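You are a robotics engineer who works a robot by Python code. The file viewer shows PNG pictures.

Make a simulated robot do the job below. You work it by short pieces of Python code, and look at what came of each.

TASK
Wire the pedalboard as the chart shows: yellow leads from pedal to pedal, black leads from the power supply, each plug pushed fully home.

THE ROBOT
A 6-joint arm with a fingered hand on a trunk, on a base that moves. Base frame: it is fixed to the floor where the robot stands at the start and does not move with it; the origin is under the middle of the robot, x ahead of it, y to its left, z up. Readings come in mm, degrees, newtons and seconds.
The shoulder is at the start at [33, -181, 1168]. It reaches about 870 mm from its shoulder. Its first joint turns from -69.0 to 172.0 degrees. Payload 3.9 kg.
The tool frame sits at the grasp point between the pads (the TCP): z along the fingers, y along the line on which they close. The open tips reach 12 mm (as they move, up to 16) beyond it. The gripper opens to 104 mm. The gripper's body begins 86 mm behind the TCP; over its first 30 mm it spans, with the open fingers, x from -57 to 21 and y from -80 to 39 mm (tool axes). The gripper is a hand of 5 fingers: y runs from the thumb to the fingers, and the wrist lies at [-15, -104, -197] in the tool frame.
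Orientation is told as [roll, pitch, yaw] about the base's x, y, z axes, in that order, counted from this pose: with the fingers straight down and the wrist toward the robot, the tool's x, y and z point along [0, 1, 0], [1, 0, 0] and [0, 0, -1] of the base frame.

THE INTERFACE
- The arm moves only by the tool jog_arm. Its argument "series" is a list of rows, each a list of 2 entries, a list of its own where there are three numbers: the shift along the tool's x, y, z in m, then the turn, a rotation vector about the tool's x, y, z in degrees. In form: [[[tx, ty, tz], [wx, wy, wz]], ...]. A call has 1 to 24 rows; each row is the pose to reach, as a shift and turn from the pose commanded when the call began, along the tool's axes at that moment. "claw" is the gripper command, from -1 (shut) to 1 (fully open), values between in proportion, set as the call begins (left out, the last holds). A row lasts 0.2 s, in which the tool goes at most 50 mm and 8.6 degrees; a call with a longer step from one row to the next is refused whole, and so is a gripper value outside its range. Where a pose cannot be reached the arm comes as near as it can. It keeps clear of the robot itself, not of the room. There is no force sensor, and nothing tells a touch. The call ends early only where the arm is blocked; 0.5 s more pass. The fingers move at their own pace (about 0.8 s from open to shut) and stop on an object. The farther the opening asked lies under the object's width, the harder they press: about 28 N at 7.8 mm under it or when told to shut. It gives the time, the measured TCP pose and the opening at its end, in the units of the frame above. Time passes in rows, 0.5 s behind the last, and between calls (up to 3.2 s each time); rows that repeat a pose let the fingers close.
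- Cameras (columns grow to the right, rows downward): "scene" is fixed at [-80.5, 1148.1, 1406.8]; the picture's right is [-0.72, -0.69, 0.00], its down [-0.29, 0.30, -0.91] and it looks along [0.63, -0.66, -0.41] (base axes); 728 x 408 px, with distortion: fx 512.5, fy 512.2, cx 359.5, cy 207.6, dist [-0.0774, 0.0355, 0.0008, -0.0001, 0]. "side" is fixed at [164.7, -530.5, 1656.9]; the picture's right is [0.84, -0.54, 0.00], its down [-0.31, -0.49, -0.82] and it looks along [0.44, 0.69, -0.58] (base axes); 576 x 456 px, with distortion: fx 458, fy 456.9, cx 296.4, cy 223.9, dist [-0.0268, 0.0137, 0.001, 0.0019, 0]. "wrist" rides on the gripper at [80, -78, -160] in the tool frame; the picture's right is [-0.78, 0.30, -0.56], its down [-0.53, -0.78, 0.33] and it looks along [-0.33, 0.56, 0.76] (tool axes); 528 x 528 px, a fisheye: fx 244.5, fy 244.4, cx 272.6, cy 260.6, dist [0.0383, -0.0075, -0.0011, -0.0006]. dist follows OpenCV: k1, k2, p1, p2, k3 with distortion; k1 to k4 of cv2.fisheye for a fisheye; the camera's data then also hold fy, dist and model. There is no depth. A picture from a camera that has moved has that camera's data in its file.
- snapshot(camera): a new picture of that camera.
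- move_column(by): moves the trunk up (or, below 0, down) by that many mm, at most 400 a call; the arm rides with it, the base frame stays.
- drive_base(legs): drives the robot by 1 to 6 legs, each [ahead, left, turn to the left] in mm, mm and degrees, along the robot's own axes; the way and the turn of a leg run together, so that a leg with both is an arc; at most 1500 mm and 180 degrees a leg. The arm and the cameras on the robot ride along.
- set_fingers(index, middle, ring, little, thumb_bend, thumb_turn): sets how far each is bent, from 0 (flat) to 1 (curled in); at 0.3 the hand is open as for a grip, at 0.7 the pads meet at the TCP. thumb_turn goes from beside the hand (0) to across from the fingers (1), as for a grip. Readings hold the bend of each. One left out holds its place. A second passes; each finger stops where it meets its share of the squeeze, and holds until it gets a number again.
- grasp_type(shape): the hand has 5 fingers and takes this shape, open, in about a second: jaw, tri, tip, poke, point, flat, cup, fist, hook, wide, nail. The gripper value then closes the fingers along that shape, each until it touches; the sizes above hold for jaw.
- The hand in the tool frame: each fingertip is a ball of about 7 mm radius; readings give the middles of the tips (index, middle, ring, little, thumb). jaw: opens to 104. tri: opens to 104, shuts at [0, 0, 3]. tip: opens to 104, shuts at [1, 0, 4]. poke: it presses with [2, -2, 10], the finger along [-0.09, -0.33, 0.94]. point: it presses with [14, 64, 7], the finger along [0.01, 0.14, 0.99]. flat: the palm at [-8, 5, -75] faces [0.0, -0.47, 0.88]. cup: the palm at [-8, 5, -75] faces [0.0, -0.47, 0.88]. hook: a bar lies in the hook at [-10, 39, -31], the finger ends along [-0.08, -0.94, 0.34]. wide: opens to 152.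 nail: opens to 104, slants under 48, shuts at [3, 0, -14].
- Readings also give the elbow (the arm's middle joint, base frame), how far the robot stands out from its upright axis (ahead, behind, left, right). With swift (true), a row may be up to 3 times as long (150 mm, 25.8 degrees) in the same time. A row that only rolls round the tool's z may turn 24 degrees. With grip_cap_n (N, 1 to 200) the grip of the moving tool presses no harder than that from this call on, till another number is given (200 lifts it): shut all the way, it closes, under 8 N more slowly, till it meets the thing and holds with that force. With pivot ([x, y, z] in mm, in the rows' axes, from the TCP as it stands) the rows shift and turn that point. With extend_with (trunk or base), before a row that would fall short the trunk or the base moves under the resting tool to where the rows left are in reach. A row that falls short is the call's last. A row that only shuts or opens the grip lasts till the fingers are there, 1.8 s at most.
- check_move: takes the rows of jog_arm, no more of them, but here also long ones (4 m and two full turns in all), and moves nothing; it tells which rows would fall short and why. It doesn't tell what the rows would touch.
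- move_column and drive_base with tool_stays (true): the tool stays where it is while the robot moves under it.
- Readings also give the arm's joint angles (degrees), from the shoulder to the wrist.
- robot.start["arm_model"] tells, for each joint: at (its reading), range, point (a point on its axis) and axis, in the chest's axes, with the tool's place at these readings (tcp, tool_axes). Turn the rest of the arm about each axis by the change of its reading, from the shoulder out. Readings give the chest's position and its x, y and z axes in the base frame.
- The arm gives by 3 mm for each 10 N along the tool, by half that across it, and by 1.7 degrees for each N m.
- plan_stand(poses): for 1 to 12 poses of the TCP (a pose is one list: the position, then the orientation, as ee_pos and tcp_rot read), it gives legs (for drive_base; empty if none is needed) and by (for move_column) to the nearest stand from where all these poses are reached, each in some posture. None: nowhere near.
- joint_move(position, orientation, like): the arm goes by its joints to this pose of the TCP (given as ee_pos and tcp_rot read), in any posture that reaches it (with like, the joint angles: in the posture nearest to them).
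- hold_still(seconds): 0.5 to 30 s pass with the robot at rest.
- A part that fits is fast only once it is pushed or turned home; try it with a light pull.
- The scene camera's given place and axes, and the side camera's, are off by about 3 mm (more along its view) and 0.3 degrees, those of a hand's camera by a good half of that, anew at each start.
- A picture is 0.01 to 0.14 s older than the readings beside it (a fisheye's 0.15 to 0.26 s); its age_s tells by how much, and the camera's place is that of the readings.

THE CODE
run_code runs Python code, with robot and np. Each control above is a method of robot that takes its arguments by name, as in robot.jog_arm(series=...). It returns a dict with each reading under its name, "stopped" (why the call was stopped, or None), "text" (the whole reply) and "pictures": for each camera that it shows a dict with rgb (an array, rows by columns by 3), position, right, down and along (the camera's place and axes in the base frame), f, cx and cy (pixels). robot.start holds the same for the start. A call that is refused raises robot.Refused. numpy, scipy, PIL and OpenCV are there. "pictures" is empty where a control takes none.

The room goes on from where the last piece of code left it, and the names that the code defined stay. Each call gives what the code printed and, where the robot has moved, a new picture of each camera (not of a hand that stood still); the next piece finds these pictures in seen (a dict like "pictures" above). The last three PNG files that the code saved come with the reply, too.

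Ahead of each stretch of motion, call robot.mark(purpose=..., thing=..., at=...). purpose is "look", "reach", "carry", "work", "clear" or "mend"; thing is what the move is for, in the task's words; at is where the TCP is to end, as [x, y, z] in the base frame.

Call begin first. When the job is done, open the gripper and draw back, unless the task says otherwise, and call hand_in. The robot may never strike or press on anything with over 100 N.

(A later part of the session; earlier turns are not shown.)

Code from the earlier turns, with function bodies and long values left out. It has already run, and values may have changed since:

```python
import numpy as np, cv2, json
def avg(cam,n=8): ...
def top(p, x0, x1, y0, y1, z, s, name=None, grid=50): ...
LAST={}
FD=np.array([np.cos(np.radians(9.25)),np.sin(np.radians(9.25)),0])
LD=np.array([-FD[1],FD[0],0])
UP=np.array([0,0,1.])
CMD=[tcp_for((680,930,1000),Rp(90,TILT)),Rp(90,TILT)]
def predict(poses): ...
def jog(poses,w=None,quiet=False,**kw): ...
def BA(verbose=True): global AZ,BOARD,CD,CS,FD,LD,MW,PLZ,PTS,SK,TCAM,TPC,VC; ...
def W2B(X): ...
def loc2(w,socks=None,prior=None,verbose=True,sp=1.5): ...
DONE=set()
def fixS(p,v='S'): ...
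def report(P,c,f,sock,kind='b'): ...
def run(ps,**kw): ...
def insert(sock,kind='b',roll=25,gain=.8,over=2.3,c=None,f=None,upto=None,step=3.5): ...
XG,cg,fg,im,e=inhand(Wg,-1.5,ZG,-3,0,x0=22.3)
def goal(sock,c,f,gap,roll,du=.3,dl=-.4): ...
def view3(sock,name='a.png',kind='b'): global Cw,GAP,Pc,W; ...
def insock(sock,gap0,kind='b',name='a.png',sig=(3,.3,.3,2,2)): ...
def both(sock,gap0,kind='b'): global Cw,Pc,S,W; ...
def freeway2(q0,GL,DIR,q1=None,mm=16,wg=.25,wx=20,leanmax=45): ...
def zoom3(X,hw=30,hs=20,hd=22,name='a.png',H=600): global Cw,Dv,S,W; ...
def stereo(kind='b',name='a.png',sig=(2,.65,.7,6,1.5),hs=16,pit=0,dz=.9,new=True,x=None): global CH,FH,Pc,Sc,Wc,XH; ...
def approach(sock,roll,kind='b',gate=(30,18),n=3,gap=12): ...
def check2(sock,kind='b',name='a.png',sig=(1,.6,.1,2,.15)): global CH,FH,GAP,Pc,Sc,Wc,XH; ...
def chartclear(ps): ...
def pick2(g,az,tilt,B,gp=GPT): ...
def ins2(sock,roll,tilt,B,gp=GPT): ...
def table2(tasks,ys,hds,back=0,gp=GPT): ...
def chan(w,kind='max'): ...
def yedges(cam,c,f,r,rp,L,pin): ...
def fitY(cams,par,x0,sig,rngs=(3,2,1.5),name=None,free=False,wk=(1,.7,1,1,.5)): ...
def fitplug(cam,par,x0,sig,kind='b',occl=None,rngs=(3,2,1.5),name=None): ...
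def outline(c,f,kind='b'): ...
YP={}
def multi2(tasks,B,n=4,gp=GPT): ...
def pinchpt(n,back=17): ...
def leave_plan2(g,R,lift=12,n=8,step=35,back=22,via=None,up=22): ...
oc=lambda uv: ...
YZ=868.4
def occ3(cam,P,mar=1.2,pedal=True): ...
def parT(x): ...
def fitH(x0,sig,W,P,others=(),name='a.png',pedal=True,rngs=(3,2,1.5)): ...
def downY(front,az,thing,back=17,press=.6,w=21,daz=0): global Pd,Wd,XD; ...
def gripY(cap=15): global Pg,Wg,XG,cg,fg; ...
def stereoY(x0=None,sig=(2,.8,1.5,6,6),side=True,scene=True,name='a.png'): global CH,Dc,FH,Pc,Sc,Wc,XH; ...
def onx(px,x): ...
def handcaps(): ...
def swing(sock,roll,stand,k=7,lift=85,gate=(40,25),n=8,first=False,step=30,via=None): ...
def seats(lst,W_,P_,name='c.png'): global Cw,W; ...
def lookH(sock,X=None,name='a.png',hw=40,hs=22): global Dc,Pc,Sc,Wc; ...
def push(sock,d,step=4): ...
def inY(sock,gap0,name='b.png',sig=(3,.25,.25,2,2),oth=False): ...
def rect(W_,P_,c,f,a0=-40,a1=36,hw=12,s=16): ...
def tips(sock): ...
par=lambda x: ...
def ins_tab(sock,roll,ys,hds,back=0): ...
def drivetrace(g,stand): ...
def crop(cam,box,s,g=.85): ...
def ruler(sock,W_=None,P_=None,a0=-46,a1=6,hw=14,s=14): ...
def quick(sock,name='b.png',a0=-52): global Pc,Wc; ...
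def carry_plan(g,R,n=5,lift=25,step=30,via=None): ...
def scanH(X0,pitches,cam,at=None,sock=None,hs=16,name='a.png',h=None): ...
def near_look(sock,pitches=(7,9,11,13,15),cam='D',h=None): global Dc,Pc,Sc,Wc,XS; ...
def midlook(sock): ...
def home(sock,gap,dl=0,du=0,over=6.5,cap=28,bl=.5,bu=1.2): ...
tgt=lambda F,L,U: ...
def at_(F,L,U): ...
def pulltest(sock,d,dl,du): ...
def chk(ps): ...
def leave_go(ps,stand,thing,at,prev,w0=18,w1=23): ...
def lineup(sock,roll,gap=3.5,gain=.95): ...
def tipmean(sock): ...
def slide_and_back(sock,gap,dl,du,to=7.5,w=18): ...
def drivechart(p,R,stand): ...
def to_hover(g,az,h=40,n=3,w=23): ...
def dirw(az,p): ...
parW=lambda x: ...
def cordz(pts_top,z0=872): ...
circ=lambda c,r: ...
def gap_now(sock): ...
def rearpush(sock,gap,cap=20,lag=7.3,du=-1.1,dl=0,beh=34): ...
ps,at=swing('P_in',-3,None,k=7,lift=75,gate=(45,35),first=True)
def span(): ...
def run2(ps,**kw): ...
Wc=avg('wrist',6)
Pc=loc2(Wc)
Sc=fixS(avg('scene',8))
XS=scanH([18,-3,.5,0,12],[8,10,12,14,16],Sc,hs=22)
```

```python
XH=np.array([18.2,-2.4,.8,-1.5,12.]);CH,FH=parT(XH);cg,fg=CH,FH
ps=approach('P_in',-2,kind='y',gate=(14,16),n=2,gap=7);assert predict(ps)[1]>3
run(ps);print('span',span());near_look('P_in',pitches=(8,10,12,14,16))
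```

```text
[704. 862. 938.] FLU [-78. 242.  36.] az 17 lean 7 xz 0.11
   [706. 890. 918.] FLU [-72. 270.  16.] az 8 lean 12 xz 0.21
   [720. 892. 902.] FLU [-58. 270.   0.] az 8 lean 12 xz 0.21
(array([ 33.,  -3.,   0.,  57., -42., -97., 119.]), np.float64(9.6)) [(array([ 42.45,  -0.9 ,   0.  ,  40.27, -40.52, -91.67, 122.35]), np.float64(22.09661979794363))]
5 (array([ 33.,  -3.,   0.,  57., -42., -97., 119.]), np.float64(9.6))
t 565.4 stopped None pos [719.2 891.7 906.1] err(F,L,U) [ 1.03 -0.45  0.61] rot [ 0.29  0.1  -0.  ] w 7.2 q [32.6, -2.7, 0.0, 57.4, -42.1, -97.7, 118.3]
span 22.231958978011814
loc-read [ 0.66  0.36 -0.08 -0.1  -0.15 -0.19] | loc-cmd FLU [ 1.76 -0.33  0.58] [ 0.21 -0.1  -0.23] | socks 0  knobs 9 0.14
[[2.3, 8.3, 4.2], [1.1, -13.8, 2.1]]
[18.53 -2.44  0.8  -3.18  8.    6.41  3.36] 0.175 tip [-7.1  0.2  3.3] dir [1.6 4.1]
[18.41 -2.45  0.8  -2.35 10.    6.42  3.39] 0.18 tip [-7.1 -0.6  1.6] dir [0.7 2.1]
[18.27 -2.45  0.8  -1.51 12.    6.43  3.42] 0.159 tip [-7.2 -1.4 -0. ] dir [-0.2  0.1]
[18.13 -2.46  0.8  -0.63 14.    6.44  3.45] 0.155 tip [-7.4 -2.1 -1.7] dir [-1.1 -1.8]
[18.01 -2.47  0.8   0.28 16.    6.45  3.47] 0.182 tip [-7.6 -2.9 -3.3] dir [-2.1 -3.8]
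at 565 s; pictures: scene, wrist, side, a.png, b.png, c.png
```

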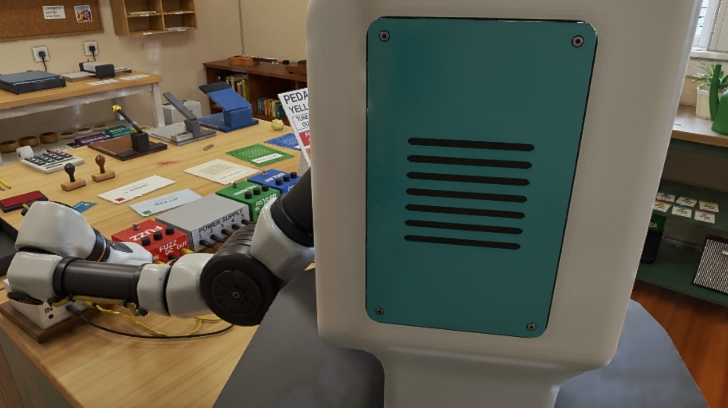

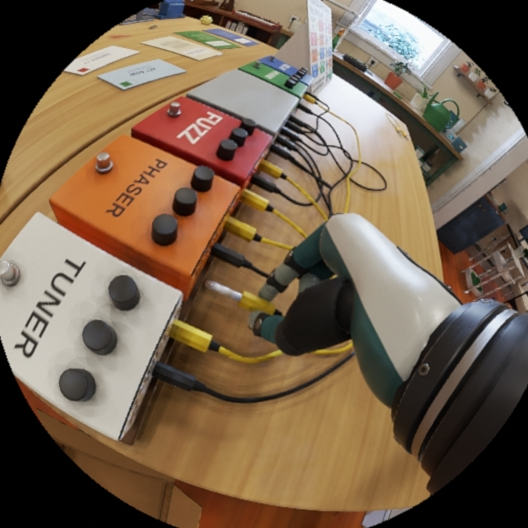

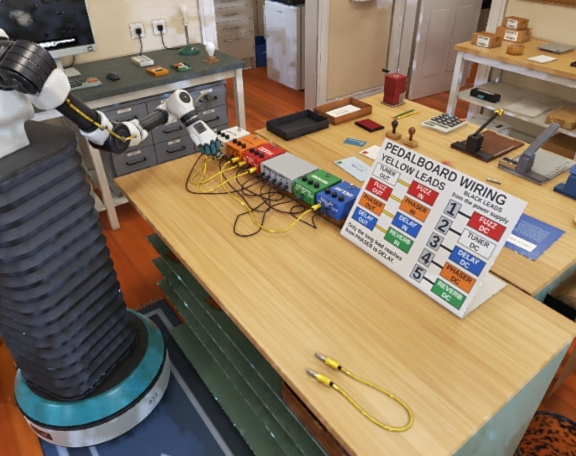

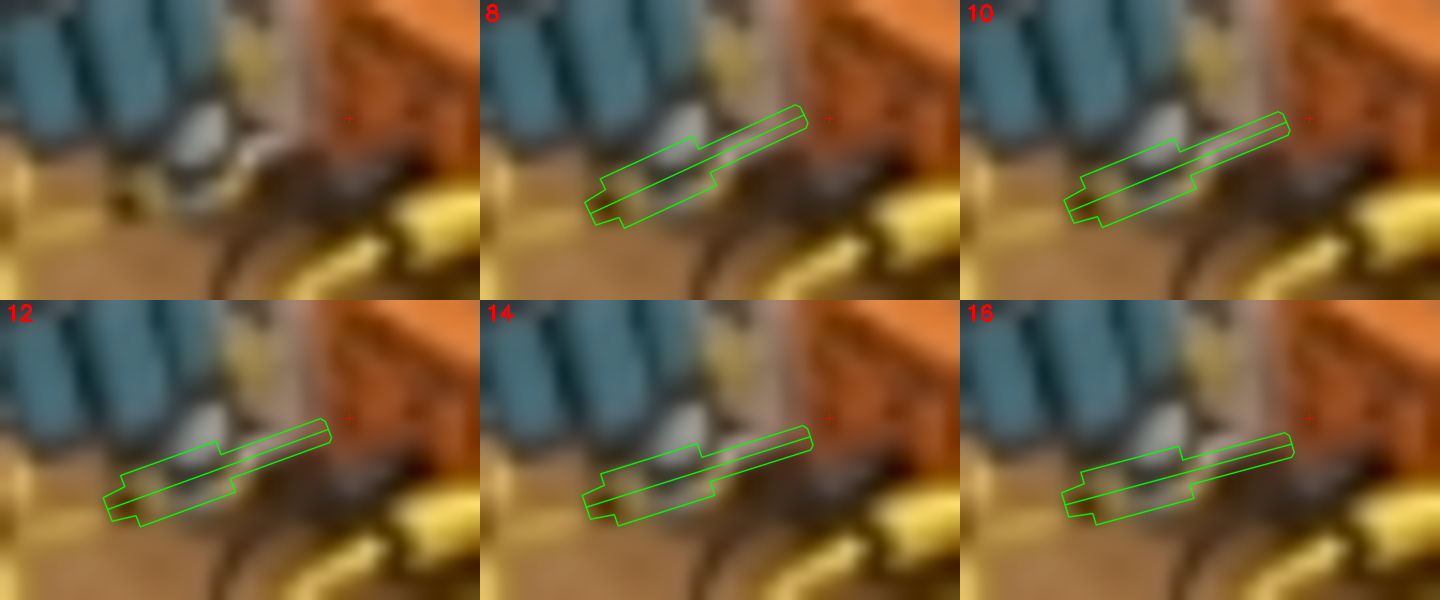

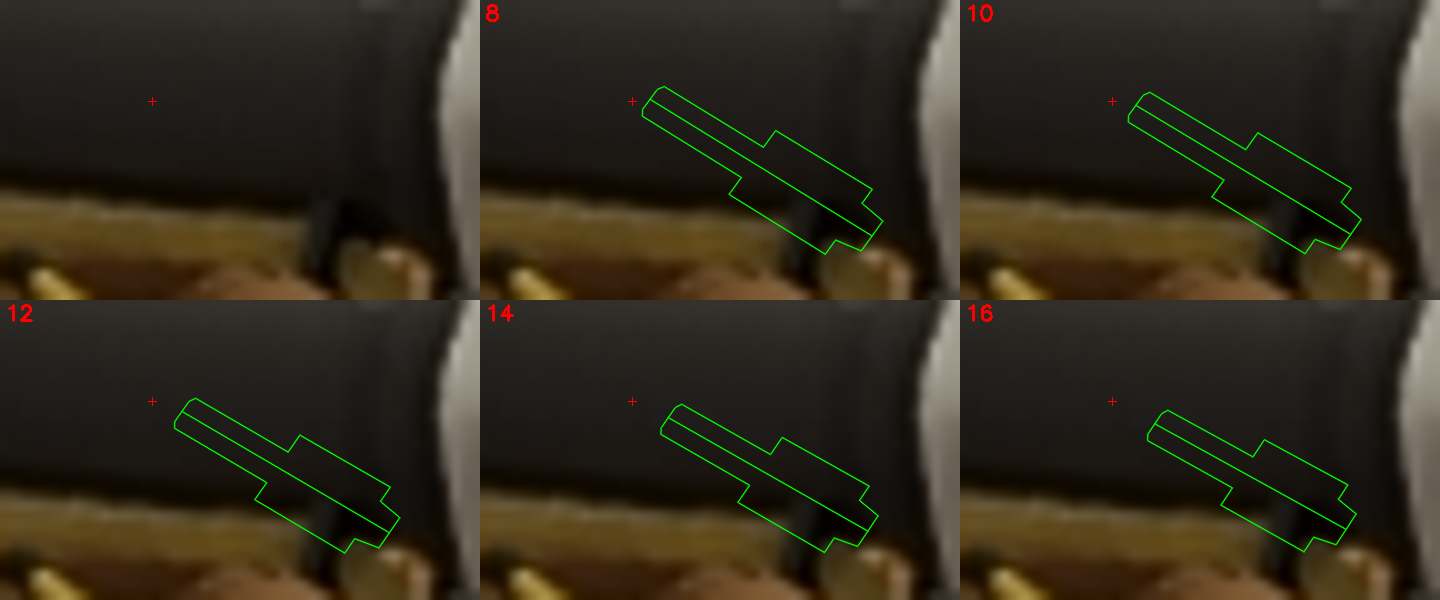

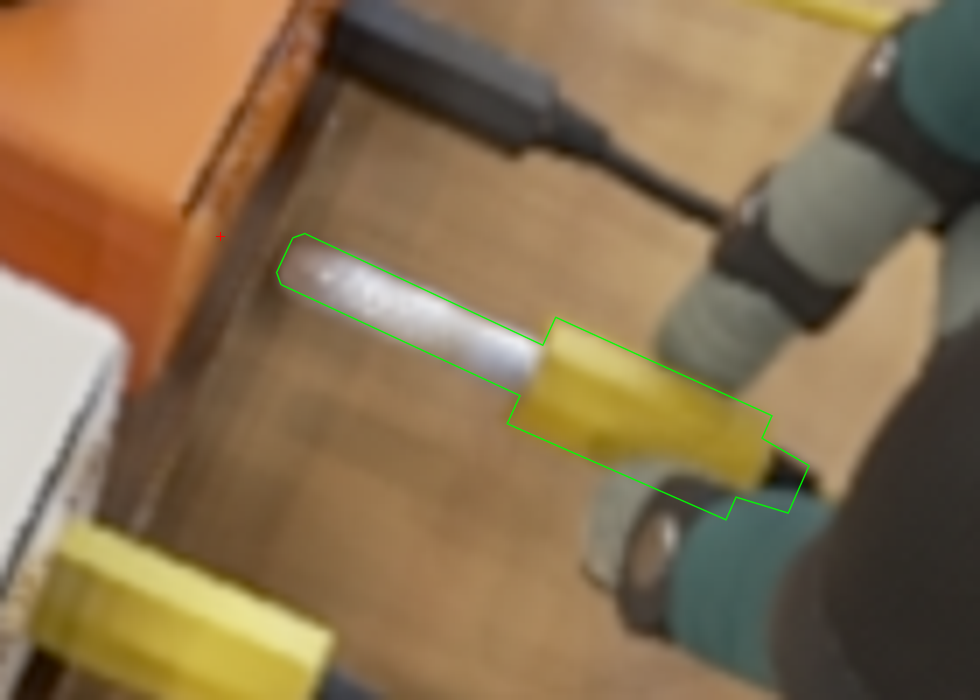

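```python
goal.__defaults__=(.1,0)
XH=XS[1]*.3+XS[2]*.7;CH,FH=parT(XH);report(Pc,CH,FH,'P_in','y')
r=insert('P_in',kind='y',roll=-2,gain=.85,upto=21,step=4)
x=midlook('P_in')
```

```text
tip-socket FLU [-7.19 -1.13  0.47] front [-37.39  -1.15   0.09] dir L,U deg [0.04 0.72]
4 (array([ 36.,  -2.,   0.,  51., -42., -96., 120.]), np.float64(17.6))
t 566.6 stopped None pos [736.9 895.1 906.4] err(F,L,U) [ 2.62 -0.95  0.68] rot [ 0.08 -0.14 -0.08] w 7.2 q [36.5, -2.0, 0.0, 50.9, -41.3, -96.0, 119.4]
loc-read [-0.66  1.09 -0.55  0.04 -0.14 -0.1 ] | loc-cmd FLU [ 1.85 -0.08  0.77] [ 0.23 -0.31 -0.14] | socks 0  knobs 9 0.15
tip-socket FLU [9.3  0.17 0.53] front [-20.9    0.11   0.36] dir L,U deg [0.1  0.32]
gap,dl,du,aL,aU [20.6  -0.38  0.16 -0.74 -0.15] 0.14 | pinch d 18.7 axis-pinch (L,U) [ 2.46 -0.88]
i [2.3 8.3 4.2] [-38.23 -10.66   1.5 ]
t [  1.1 -13.8   2.1] [-39.2   11.52   2.55]
chest [  80.4  862.9 1347.2]
at 567 s; pictures: scene, wrist, side, a.png, b.png
```

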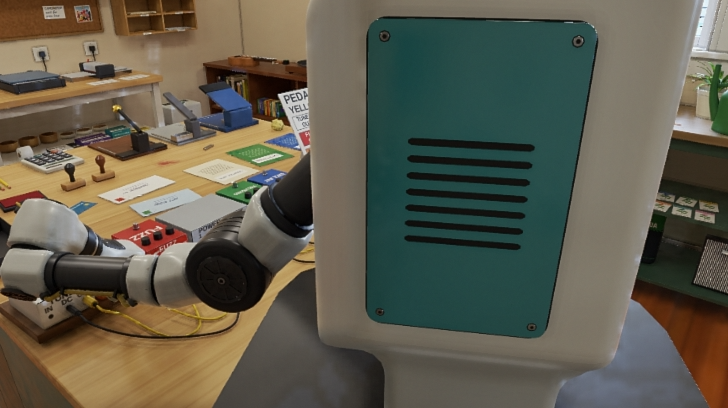

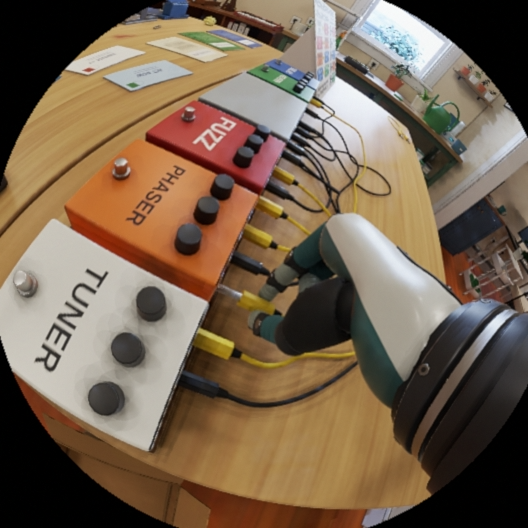

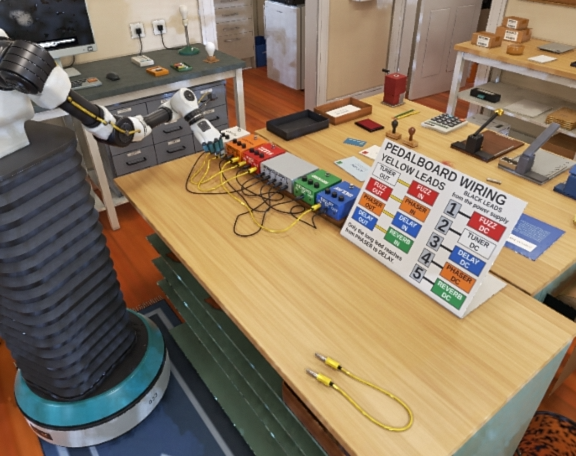

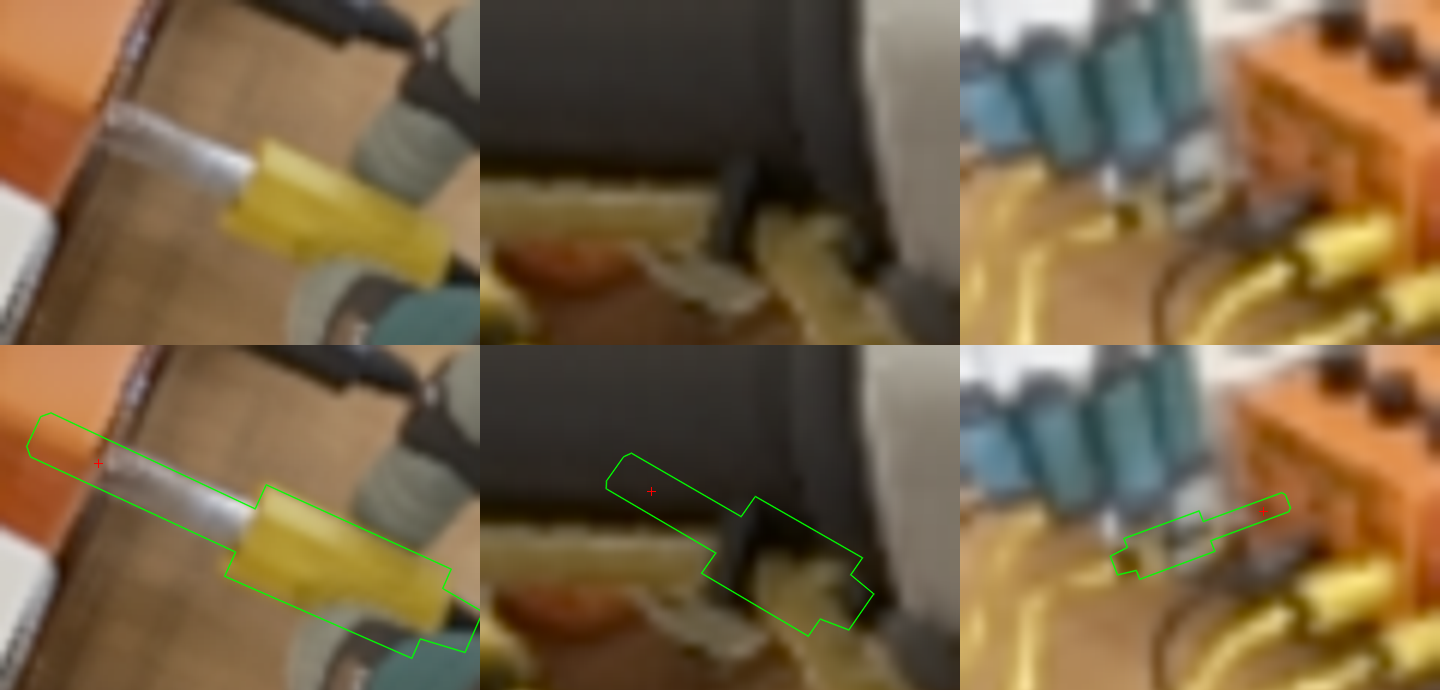

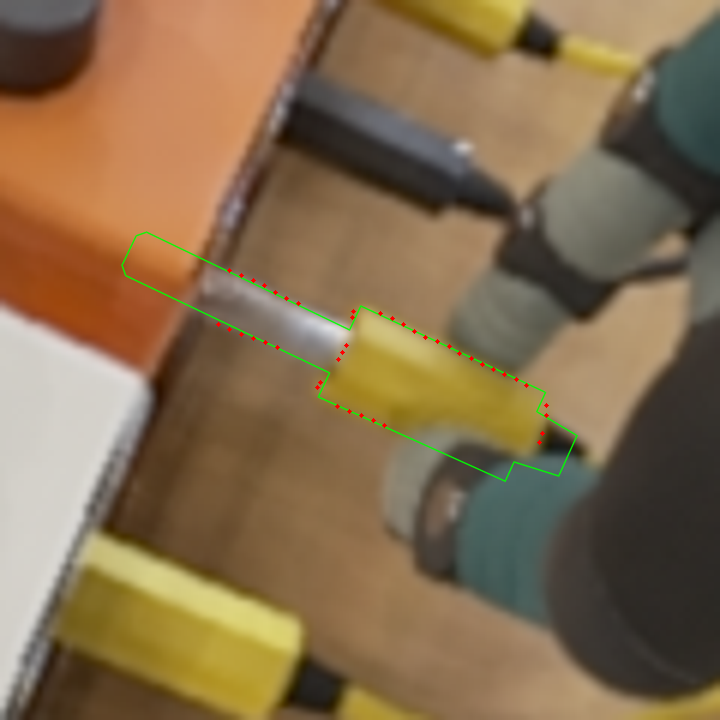

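```python
def slide_and_back(sock,gap,dl,du,to=9.5,w=17,stop=11.5):
    tm=W2B(Pc[0]+Pc[1]@np.array([.3,-.7,3.5]))-W2B(SK[sock]);p0=CMD[0].copy();R=CMD[1];d=gap-to;o=dl*LD+du*UP
    ps=[(p0+o*min(1,s*1.6)+FD*d*s,R) for s in (.33,.67,1)]
    robot.mark(purpose='work',thing='push plug home in '+sock,at=[float(v) for v in ps[-1][0]]);jog(ps);print(np.array(LAST['fingertips'])[[0,4]].tolist())
    p1=CMD[0].copy();p2=p0+(-(stop+34.5)-tm[0])*FD+(-.2-tm[1])*LD+(-.6-tm[2])*UP;dL=((p2-p1)@LD)*LD
    jog([(p1+dL*.5-FD*1.5,R),(p1+dL-FD*3,R)]+[(p1+dL+(p2-p1-dL)*s,R) for s in (.35,.7,1)],w=w);quick(sock);print('gap',gap_now(sock),'tips',tipmean(sock))
slide_and_back('P_in',20.6,-.2,0)
```

```text
t 567.7 stopped None pos [744.2 898.5 906.6] err(F,L,U) [-0.73  1.43  0.88] rot [ 0.38 -0.1  -0.08] w 7.6 q [39.0, -1.5, 0.0, 46.4, -40.7, -94.4, 120.5]
[[1.1, 8.1, 4.0], [-0.6, -12.8, 2.7]]
t 569.2 stopped None pos [728.8 898.  904.1] err(F,L,U) [1.01 1.82 0.45] rot [ 0.28 -0.12  0.02] w 19.0 q [35.3, -2.5, 0.0, 52.4, -41.7, -96.3, 119.4]
loc-read [ 0.11  0.23 -0.41 -0.07 -0.2  -0.13] | loc-cmd FLU [1.79 0.84 0.78] [ 0.25 -0.34 -0.12] | socks 0  knobs 9 0.16
i [-0.1 15.1  4.2] [-46.75 -15.09  -0.81]
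t [  0.3 -16.2   3.7] [-45.57  16.19  -1.31]
chest [  80.4  863.3 1347.3]
gap 12.099999999999827 tips [-46.16   0.55  -1.06]
at 569 s; pictures: scene, wrist, side, b.png
```

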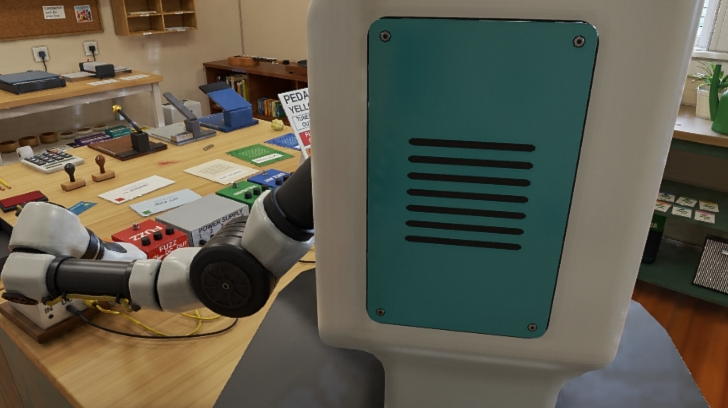

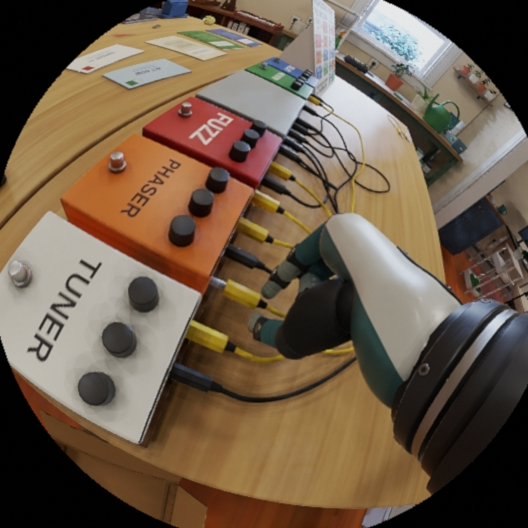

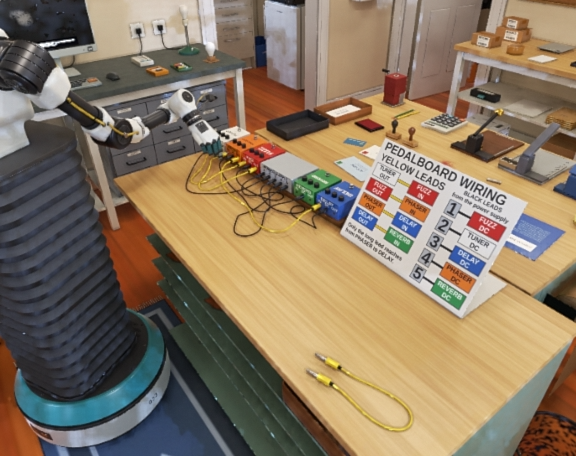

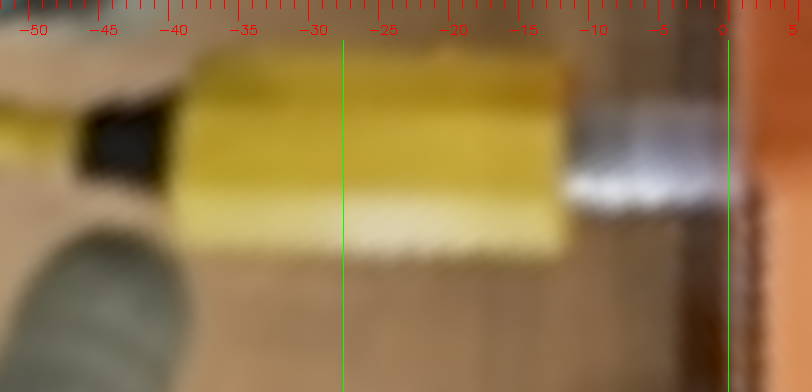

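```python
import inspect
rearpush('P_in',12.1)
```

```text
t 572.2 stopped None pos [744.3 900.6 905.6] err(F,L,U) [-4.13  1.54 -0.22] rot [ 0.11  0.36 -0.4 ] w 0.2 q [39.9, -1.6, 0.0, 44.6, -40.5, -94.3, 121.1]
loc-read [-0.49 -0.18 -0.32 -0.07 -0.22 -0.04] | loc-cmd FLU [-4.24  0.06 -0.34] [ 0.08  0.19 -0.46] | socks 0  knobs 9 0.17
i [0.3 6.8 5.8] [-31.06  -7.31  -1.54]
t [-1.9 -6.6  1.8] [-33.54   6.3    1.47]
chest [  77.3  862.3 1347.4]
gap -0.6000000000003531
at 572 s; pictures: scene, wrist, side, b.png
```

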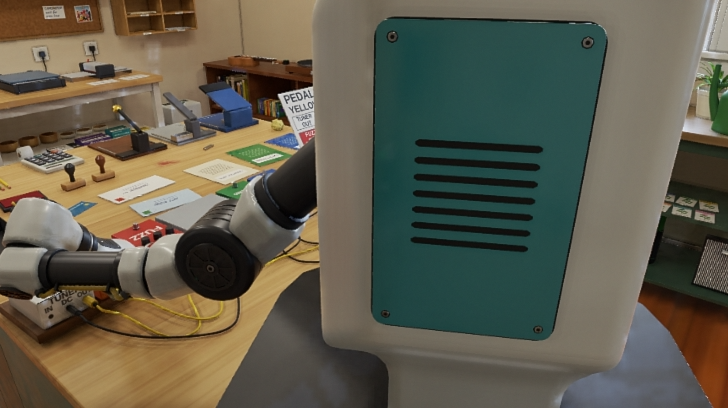

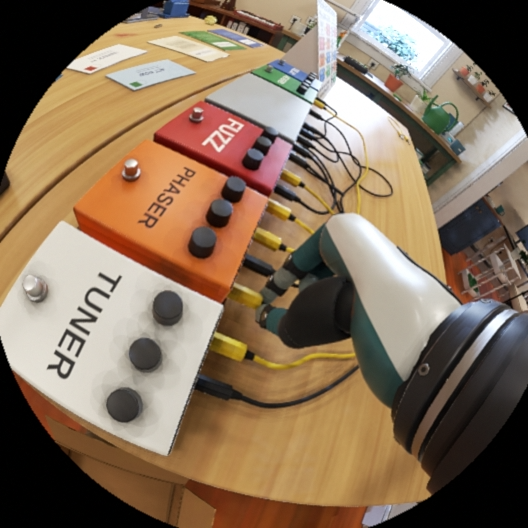

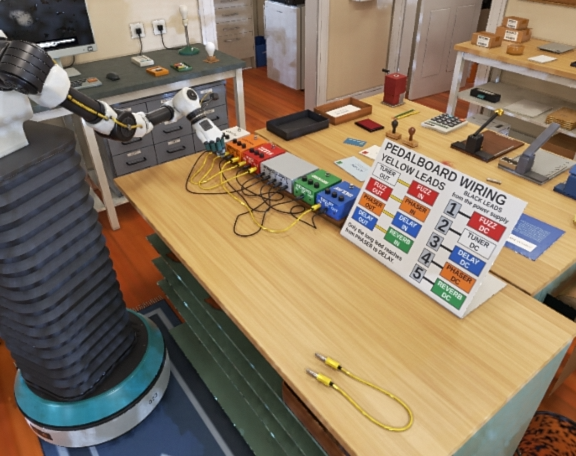

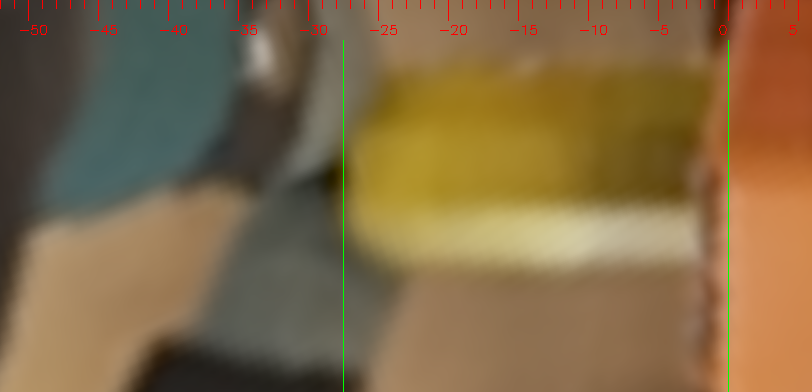

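```python
pulltest('P_in',10,-1,-2)
```

```text
t 573.1 stopped None pos [742.8 899.  904.7] err(F,L,U) [4.13 1.2  0.88] rot [ 0.21 -0.33 -0.17] w 0.2 q [38.0, -1.8, 0.0, 48.1, -41.0, -94.8, 120.4]
loc-read [-0.14 -0.01 -0.26  0.01 -0.15 -0.12] | loc-cmd FLU [4.39 0.63 1.48] [ 0.31 -0.44 -0.25] | socks 0  knobs 9 0.16
i [1.3 7.6 4. ] [-31.76  -8.47   0.27]
t [-0.4 -7.5  2.6] [-33.25   6.71   0.78]
chest [  80.7  864.3 1347.3]
at 573 s; pictures: scene, wrist, side, b.png
```

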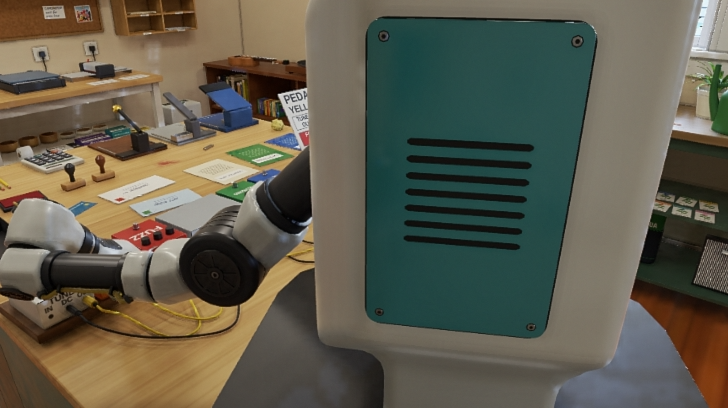

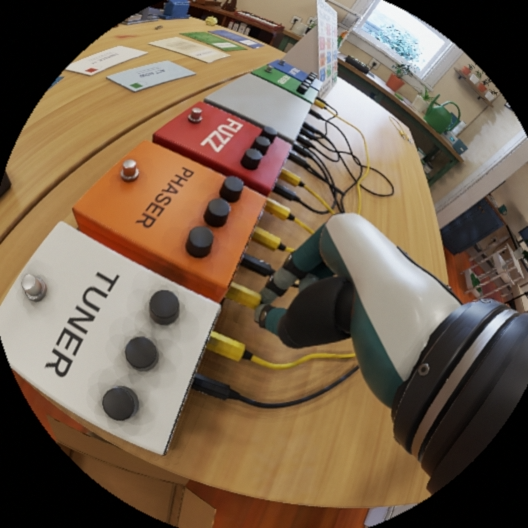

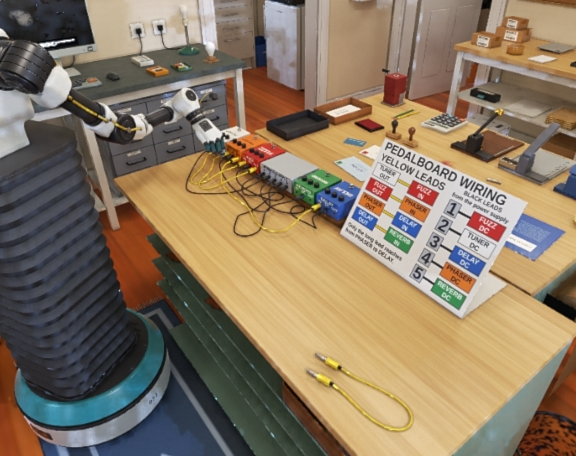

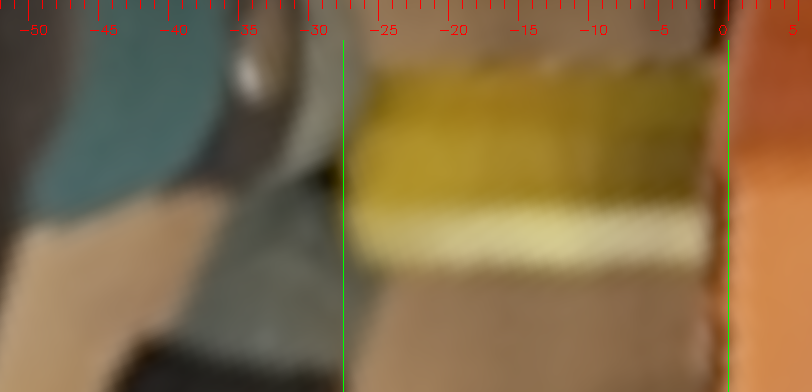

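```python
DONE.add('P_in')
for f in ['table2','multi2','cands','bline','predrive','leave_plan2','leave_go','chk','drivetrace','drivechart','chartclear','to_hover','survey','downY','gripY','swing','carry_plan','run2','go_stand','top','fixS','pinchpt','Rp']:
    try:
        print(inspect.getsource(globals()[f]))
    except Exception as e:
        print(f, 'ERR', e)
```

```text
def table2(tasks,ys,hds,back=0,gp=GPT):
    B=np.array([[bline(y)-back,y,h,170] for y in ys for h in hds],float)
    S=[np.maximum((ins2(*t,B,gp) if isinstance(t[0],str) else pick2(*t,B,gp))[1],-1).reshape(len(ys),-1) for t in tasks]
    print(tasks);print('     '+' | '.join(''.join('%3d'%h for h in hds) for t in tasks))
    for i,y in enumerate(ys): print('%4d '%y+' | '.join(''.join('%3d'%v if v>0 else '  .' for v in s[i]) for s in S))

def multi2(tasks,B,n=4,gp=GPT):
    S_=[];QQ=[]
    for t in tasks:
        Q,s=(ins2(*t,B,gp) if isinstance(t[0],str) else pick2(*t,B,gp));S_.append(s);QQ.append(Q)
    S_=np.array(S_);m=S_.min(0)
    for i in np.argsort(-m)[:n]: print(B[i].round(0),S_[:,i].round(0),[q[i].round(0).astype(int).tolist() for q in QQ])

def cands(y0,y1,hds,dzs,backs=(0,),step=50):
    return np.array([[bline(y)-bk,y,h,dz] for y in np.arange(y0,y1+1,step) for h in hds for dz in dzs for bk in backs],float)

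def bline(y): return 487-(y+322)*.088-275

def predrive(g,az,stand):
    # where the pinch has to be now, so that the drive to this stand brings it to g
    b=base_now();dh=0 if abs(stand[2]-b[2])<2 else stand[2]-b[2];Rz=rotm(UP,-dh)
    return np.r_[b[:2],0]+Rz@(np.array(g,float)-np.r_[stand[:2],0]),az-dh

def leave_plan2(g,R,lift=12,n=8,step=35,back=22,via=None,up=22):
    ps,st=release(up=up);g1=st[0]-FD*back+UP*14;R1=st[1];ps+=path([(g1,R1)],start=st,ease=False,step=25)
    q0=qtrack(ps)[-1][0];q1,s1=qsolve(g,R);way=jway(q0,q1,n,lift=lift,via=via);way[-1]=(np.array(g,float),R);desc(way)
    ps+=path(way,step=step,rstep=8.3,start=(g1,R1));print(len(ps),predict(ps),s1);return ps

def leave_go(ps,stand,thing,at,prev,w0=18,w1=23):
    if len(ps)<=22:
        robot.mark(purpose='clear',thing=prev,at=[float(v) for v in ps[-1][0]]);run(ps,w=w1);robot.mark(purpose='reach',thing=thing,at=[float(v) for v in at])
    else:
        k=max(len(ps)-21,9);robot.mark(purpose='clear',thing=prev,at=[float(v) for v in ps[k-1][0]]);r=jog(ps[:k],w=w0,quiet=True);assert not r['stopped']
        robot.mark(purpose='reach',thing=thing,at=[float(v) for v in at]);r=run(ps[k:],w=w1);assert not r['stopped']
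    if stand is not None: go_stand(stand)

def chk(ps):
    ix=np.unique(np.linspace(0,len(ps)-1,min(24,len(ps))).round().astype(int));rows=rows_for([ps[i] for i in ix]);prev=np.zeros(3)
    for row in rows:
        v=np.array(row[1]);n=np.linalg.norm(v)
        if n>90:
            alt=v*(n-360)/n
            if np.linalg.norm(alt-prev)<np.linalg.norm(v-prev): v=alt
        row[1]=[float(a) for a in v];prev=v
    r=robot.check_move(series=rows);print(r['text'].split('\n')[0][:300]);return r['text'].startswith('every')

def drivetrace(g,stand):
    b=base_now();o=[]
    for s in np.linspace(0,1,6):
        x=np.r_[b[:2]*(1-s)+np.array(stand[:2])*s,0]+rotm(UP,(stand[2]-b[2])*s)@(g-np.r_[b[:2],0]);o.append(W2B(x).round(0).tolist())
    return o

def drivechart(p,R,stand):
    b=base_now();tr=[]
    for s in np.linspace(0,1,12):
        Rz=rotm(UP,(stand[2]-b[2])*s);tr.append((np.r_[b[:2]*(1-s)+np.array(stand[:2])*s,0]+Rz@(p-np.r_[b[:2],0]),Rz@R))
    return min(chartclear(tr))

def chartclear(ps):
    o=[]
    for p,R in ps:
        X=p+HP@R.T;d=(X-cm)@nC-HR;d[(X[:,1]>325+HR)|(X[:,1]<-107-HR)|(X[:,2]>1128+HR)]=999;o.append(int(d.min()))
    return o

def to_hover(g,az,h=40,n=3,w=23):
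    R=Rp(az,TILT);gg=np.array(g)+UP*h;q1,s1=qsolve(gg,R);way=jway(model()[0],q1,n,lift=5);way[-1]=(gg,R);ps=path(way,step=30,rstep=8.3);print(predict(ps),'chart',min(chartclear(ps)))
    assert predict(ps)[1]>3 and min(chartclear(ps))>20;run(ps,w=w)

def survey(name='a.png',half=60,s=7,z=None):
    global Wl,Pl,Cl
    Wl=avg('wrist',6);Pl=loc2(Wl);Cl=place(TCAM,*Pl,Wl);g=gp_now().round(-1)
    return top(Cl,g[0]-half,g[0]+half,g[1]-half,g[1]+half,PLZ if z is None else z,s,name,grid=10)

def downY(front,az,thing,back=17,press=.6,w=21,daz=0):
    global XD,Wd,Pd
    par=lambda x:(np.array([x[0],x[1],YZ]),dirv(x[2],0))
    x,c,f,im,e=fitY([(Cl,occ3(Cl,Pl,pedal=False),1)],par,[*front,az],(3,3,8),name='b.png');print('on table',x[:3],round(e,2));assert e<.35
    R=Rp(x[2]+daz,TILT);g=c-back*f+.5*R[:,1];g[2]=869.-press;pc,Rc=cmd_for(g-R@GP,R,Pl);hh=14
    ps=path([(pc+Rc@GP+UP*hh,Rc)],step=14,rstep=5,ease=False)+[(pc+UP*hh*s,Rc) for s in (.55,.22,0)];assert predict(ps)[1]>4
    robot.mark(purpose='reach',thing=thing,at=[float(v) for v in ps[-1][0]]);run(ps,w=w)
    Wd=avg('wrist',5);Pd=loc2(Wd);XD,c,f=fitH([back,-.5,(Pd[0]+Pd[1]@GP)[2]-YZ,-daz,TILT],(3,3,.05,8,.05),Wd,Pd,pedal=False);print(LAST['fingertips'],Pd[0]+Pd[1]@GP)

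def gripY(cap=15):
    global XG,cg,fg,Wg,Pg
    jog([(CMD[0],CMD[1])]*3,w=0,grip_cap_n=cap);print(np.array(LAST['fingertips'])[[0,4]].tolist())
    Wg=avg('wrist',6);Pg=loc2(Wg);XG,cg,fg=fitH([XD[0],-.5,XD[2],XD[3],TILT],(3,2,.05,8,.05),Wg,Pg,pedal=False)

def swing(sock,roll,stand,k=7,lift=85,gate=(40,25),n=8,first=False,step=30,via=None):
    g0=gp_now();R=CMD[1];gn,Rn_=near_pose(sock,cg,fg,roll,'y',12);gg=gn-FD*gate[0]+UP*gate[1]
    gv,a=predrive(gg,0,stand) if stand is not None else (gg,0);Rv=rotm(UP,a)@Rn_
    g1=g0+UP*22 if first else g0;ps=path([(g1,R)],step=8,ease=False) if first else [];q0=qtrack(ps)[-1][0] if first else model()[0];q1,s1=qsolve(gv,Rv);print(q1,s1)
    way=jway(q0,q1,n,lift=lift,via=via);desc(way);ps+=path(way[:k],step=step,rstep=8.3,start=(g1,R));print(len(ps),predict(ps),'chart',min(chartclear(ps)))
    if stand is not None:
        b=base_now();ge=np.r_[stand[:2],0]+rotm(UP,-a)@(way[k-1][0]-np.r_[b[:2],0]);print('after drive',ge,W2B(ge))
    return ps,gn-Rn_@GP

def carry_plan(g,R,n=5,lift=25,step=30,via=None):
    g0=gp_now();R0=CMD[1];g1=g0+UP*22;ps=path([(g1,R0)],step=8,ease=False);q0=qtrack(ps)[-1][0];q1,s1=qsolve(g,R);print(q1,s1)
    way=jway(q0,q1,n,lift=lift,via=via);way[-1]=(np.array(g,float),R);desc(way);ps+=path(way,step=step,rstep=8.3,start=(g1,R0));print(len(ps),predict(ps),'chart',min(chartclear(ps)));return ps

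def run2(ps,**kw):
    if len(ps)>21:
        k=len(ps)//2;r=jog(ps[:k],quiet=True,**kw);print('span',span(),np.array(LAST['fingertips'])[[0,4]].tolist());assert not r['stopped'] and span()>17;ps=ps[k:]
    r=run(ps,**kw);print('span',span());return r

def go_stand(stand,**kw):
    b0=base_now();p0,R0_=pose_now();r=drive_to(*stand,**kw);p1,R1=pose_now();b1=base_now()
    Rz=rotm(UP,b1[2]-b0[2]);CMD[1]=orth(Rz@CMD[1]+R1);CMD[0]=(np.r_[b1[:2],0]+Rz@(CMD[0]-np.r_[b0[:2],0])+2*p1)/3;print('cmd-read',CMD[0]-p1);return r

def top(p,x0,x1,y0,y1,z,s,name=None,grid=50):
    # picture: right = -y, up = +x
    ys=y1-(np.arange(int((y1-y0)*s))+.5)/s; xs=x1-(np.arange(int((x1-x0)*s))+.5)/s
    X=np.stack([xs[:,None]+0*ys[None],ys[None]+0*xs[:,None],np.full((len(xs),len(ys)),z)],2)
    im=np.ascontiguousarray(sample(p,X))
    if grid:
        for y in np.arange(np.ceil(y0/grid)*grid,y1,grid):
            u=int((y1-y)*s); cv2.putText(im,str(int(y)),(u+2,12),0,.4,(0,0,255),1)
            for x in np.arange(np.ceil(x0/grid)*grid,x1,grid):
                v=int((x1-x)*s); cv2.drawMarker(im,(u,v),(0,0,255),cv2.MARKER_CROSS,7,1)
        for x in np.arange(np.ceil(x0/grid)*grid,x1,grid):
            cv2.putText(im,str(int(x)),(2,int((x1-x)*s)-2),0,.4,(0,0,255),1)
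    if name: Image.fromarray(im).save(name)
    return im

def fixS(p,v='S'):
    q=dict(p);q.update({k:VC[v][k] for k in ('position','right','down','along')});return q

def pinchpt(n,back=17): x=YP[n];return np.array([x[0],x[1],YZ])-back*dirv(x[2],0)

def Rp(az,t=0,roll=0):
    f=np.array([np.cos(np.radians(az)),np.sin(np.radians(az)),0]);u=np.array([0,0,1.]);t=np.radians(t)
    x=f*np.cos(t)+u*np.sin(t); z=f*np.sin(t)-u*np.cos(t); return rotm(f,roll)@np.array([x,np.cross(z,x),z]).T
at 573 s; pictures: none, as the robot has not moved
```

```python
Dc=fixS(avg('side',8),'D')
top(Dc,440,640,-240,40,YZ,4,'a.png',grid=20);print(YP)
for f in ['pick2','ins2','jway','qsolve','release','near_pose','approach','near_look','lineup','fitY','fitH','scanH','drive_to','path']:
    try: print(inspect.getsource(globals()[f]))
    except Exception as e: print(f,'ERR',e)
```

```text
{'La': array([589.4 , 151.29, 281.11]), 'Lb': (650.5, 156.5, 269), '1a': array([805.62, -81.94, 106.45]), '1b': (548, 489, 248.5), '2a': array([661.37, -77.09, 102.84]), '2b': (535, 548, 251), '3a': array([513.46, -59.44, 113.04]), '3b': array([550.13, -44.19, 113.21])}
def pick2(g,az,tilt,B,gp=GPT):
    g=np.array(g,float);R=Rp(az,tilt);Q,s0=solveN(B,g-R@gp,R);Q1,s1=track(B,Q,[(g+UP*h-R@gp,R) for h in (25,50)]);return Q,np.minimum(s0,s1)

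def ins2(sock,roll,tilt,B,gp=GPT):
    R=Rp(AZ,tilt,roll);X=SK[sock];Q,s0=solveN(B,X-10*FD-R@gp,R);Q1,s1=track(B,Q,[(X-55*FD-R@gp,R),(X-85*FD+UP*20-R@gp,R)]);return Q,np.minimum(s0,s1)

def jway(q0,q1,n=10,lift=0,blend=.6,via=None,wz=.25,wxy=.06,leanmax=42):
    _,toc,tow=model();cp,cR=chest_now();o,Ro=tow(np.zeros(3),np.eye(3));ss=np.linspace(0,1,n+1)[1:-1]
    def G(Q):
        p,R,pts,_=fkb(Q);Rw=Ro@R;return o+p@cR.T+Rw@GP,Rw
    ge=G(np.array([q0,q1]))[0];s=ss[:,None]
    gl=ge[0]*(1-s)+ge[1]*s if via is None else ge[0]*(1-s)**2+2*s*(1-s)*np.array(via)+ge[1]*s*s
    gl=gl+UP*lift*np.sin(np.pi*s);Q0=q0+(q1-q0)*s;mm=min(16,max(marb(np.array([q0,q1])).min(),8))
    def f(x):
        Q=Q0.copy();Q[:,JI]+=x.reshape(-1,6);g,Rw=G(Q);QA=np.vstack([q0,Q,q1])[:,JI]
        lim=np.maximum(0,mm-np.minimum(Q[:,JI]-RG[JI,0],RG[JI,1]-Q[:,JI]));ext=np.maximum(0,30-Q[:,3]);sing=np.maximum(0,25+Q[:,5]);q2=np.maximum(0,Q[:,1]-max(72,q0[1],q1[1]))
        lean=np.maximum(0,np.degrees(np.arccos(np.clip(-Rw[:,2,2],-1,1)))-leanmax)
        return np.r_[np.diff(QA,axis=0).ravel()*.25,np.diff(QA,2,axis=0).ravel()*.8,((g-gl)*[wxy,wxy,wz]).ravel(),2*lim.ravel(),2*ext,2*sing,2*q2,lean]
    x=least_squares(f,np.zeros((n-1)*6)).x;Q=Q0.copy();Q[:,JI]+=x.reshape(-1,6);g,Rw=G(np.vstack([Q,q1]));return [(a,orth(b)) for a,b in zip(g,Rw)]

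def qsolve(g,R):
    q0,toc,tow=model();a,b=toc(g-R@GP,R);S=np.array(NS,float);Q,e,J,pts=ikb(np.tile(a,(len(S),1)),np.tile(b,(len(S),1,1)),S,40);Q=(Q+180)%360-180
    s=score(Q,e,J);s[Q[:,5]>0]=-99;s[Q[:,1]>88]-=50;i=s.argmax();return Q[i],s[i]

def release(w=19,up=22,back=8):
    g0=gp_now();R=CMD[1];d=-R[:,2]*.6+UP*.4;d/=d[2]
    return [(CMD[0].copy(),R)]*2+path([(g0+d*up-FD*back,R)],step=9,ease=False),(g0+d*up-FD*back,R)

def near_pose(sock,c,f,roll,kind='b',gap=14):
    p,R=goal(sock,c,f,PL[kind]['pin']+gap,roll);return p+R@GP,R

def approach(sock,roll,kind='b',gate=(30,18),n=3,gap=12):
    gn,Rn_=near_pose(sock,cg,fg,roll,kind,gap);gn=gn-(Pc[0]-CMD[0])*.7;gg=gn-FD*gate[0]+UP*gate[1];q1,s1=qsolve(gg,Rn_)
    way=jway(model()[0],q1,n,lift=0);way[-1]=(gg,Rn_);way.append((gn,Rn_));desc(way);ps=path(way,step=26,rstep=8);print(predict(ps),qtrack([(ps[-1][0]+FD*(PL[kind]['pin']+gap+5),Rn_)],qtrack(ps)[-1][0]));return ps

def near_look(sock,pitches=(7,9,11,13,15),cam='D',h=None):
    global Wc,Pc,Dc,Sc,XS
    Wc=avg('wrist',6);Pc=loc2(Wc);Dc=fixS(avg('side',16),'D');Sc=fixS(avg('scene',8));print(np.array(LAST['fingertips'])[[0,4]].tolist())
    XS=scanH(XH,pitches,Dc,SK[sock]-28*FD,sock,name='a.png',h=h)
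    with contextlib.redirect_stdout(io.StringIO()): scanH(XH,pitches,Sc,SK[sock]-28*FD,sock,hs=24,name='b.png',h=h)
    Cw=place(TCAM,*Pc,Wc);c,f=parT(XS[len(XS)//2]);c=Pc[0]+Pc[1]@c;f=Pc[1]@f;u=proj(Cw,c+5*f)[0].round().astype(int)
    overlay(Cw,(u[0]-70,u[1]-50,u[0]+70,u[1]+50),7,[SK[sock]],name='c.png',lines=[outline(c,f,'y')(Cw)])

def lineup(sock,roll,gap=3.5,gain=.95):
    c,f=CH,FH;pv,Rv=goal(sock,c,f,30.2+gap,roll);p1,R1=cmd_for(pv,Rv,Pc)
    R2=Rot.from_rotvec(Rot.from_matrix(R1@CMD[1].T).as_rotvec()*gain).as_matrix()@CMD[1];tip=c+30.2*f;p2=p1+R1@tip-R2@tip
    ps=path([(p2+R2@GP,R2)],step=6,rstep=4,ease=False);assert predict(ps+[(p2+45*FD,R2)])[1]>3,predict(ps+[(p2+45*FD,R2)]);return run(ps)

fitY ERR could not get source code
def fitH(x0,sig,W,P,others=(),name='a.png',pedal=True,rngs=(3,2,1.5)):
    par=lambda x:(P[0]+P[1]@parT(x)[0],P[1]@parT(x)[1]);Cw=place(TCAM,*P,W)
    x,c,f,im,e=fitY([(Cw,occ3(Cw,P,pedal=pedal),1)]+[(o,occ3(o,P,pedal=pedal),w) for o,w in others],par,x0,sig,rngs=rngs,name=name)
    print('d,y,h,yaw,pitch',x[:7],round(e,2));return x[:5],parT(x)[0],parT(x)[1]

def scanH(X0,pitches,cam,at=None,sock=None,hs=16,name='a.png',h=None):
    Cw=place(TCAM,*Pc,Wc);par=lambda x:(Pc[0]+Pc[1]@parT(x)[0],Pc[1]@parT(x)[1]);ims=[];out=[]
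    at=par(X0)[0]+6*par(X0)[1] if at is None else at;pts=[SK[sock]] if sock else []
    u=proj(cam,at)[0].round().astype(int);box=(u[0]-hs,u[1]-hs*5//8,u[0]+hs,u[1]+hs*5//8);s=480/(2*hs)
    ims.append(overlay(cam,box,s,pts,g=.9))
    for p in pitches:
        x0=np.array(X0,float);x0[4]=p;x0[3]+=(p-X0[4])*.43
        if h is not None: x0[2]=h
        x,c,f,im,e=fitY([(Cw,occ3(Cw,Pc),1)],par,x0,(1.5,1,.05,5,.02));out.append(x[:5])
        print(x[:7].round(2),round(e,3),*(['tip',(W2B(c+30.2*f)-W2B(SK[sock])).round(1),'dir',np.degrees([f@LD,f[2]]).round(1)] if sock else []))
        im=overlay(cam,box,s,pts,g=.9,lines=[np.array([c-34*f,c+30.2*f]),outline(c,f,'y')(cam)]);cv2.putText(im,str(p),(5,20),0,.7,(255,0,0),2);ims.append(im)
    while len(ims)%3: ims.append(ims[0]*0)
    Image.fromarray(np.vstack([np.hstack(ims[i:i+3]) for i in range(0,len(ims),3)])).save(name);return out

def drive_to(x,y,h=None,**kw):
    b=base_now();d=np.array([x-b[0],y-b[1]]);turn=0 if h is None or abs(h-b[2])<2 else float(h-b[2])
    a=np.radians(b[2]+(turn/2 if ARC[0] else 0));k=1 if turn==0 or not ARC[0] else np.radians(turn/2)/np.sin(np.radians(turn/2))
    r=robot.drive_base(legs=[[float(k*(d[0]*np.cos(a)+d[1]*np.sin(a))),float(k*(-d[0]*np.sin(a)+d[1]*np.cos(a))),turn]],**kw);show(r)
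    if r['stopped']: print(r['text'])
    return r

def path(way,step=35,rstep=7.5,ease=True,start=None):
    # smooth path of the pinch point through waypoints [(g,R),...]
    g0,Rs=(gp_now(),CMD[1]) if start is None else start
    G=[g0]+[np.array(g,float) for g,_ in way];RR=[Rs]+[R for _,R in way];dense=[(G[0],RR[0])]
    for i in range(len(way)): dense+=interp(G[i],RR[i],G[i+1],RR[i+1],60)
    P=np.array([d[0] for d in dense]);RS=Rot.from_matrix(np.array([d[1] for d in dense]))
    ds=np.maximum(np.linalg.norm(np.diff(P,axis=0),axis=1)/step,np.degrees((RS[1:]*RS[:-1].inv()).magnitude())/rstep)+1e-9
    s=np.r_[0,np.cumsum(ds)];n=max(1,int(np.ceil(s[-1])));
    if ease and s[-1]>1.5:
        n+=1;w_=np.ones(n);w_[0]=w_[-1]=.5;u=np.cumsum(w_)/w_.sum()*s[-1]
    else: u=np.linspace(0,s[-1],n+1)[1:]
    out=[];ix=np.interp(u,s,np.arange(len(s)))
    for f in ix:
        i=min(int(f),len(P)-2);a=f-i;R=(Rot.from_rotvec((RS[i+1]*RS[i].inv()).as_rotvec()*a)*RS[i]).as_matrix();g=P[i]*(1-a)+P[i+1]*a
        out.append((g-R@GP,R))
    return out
at 573 s; pictures: a.png
```

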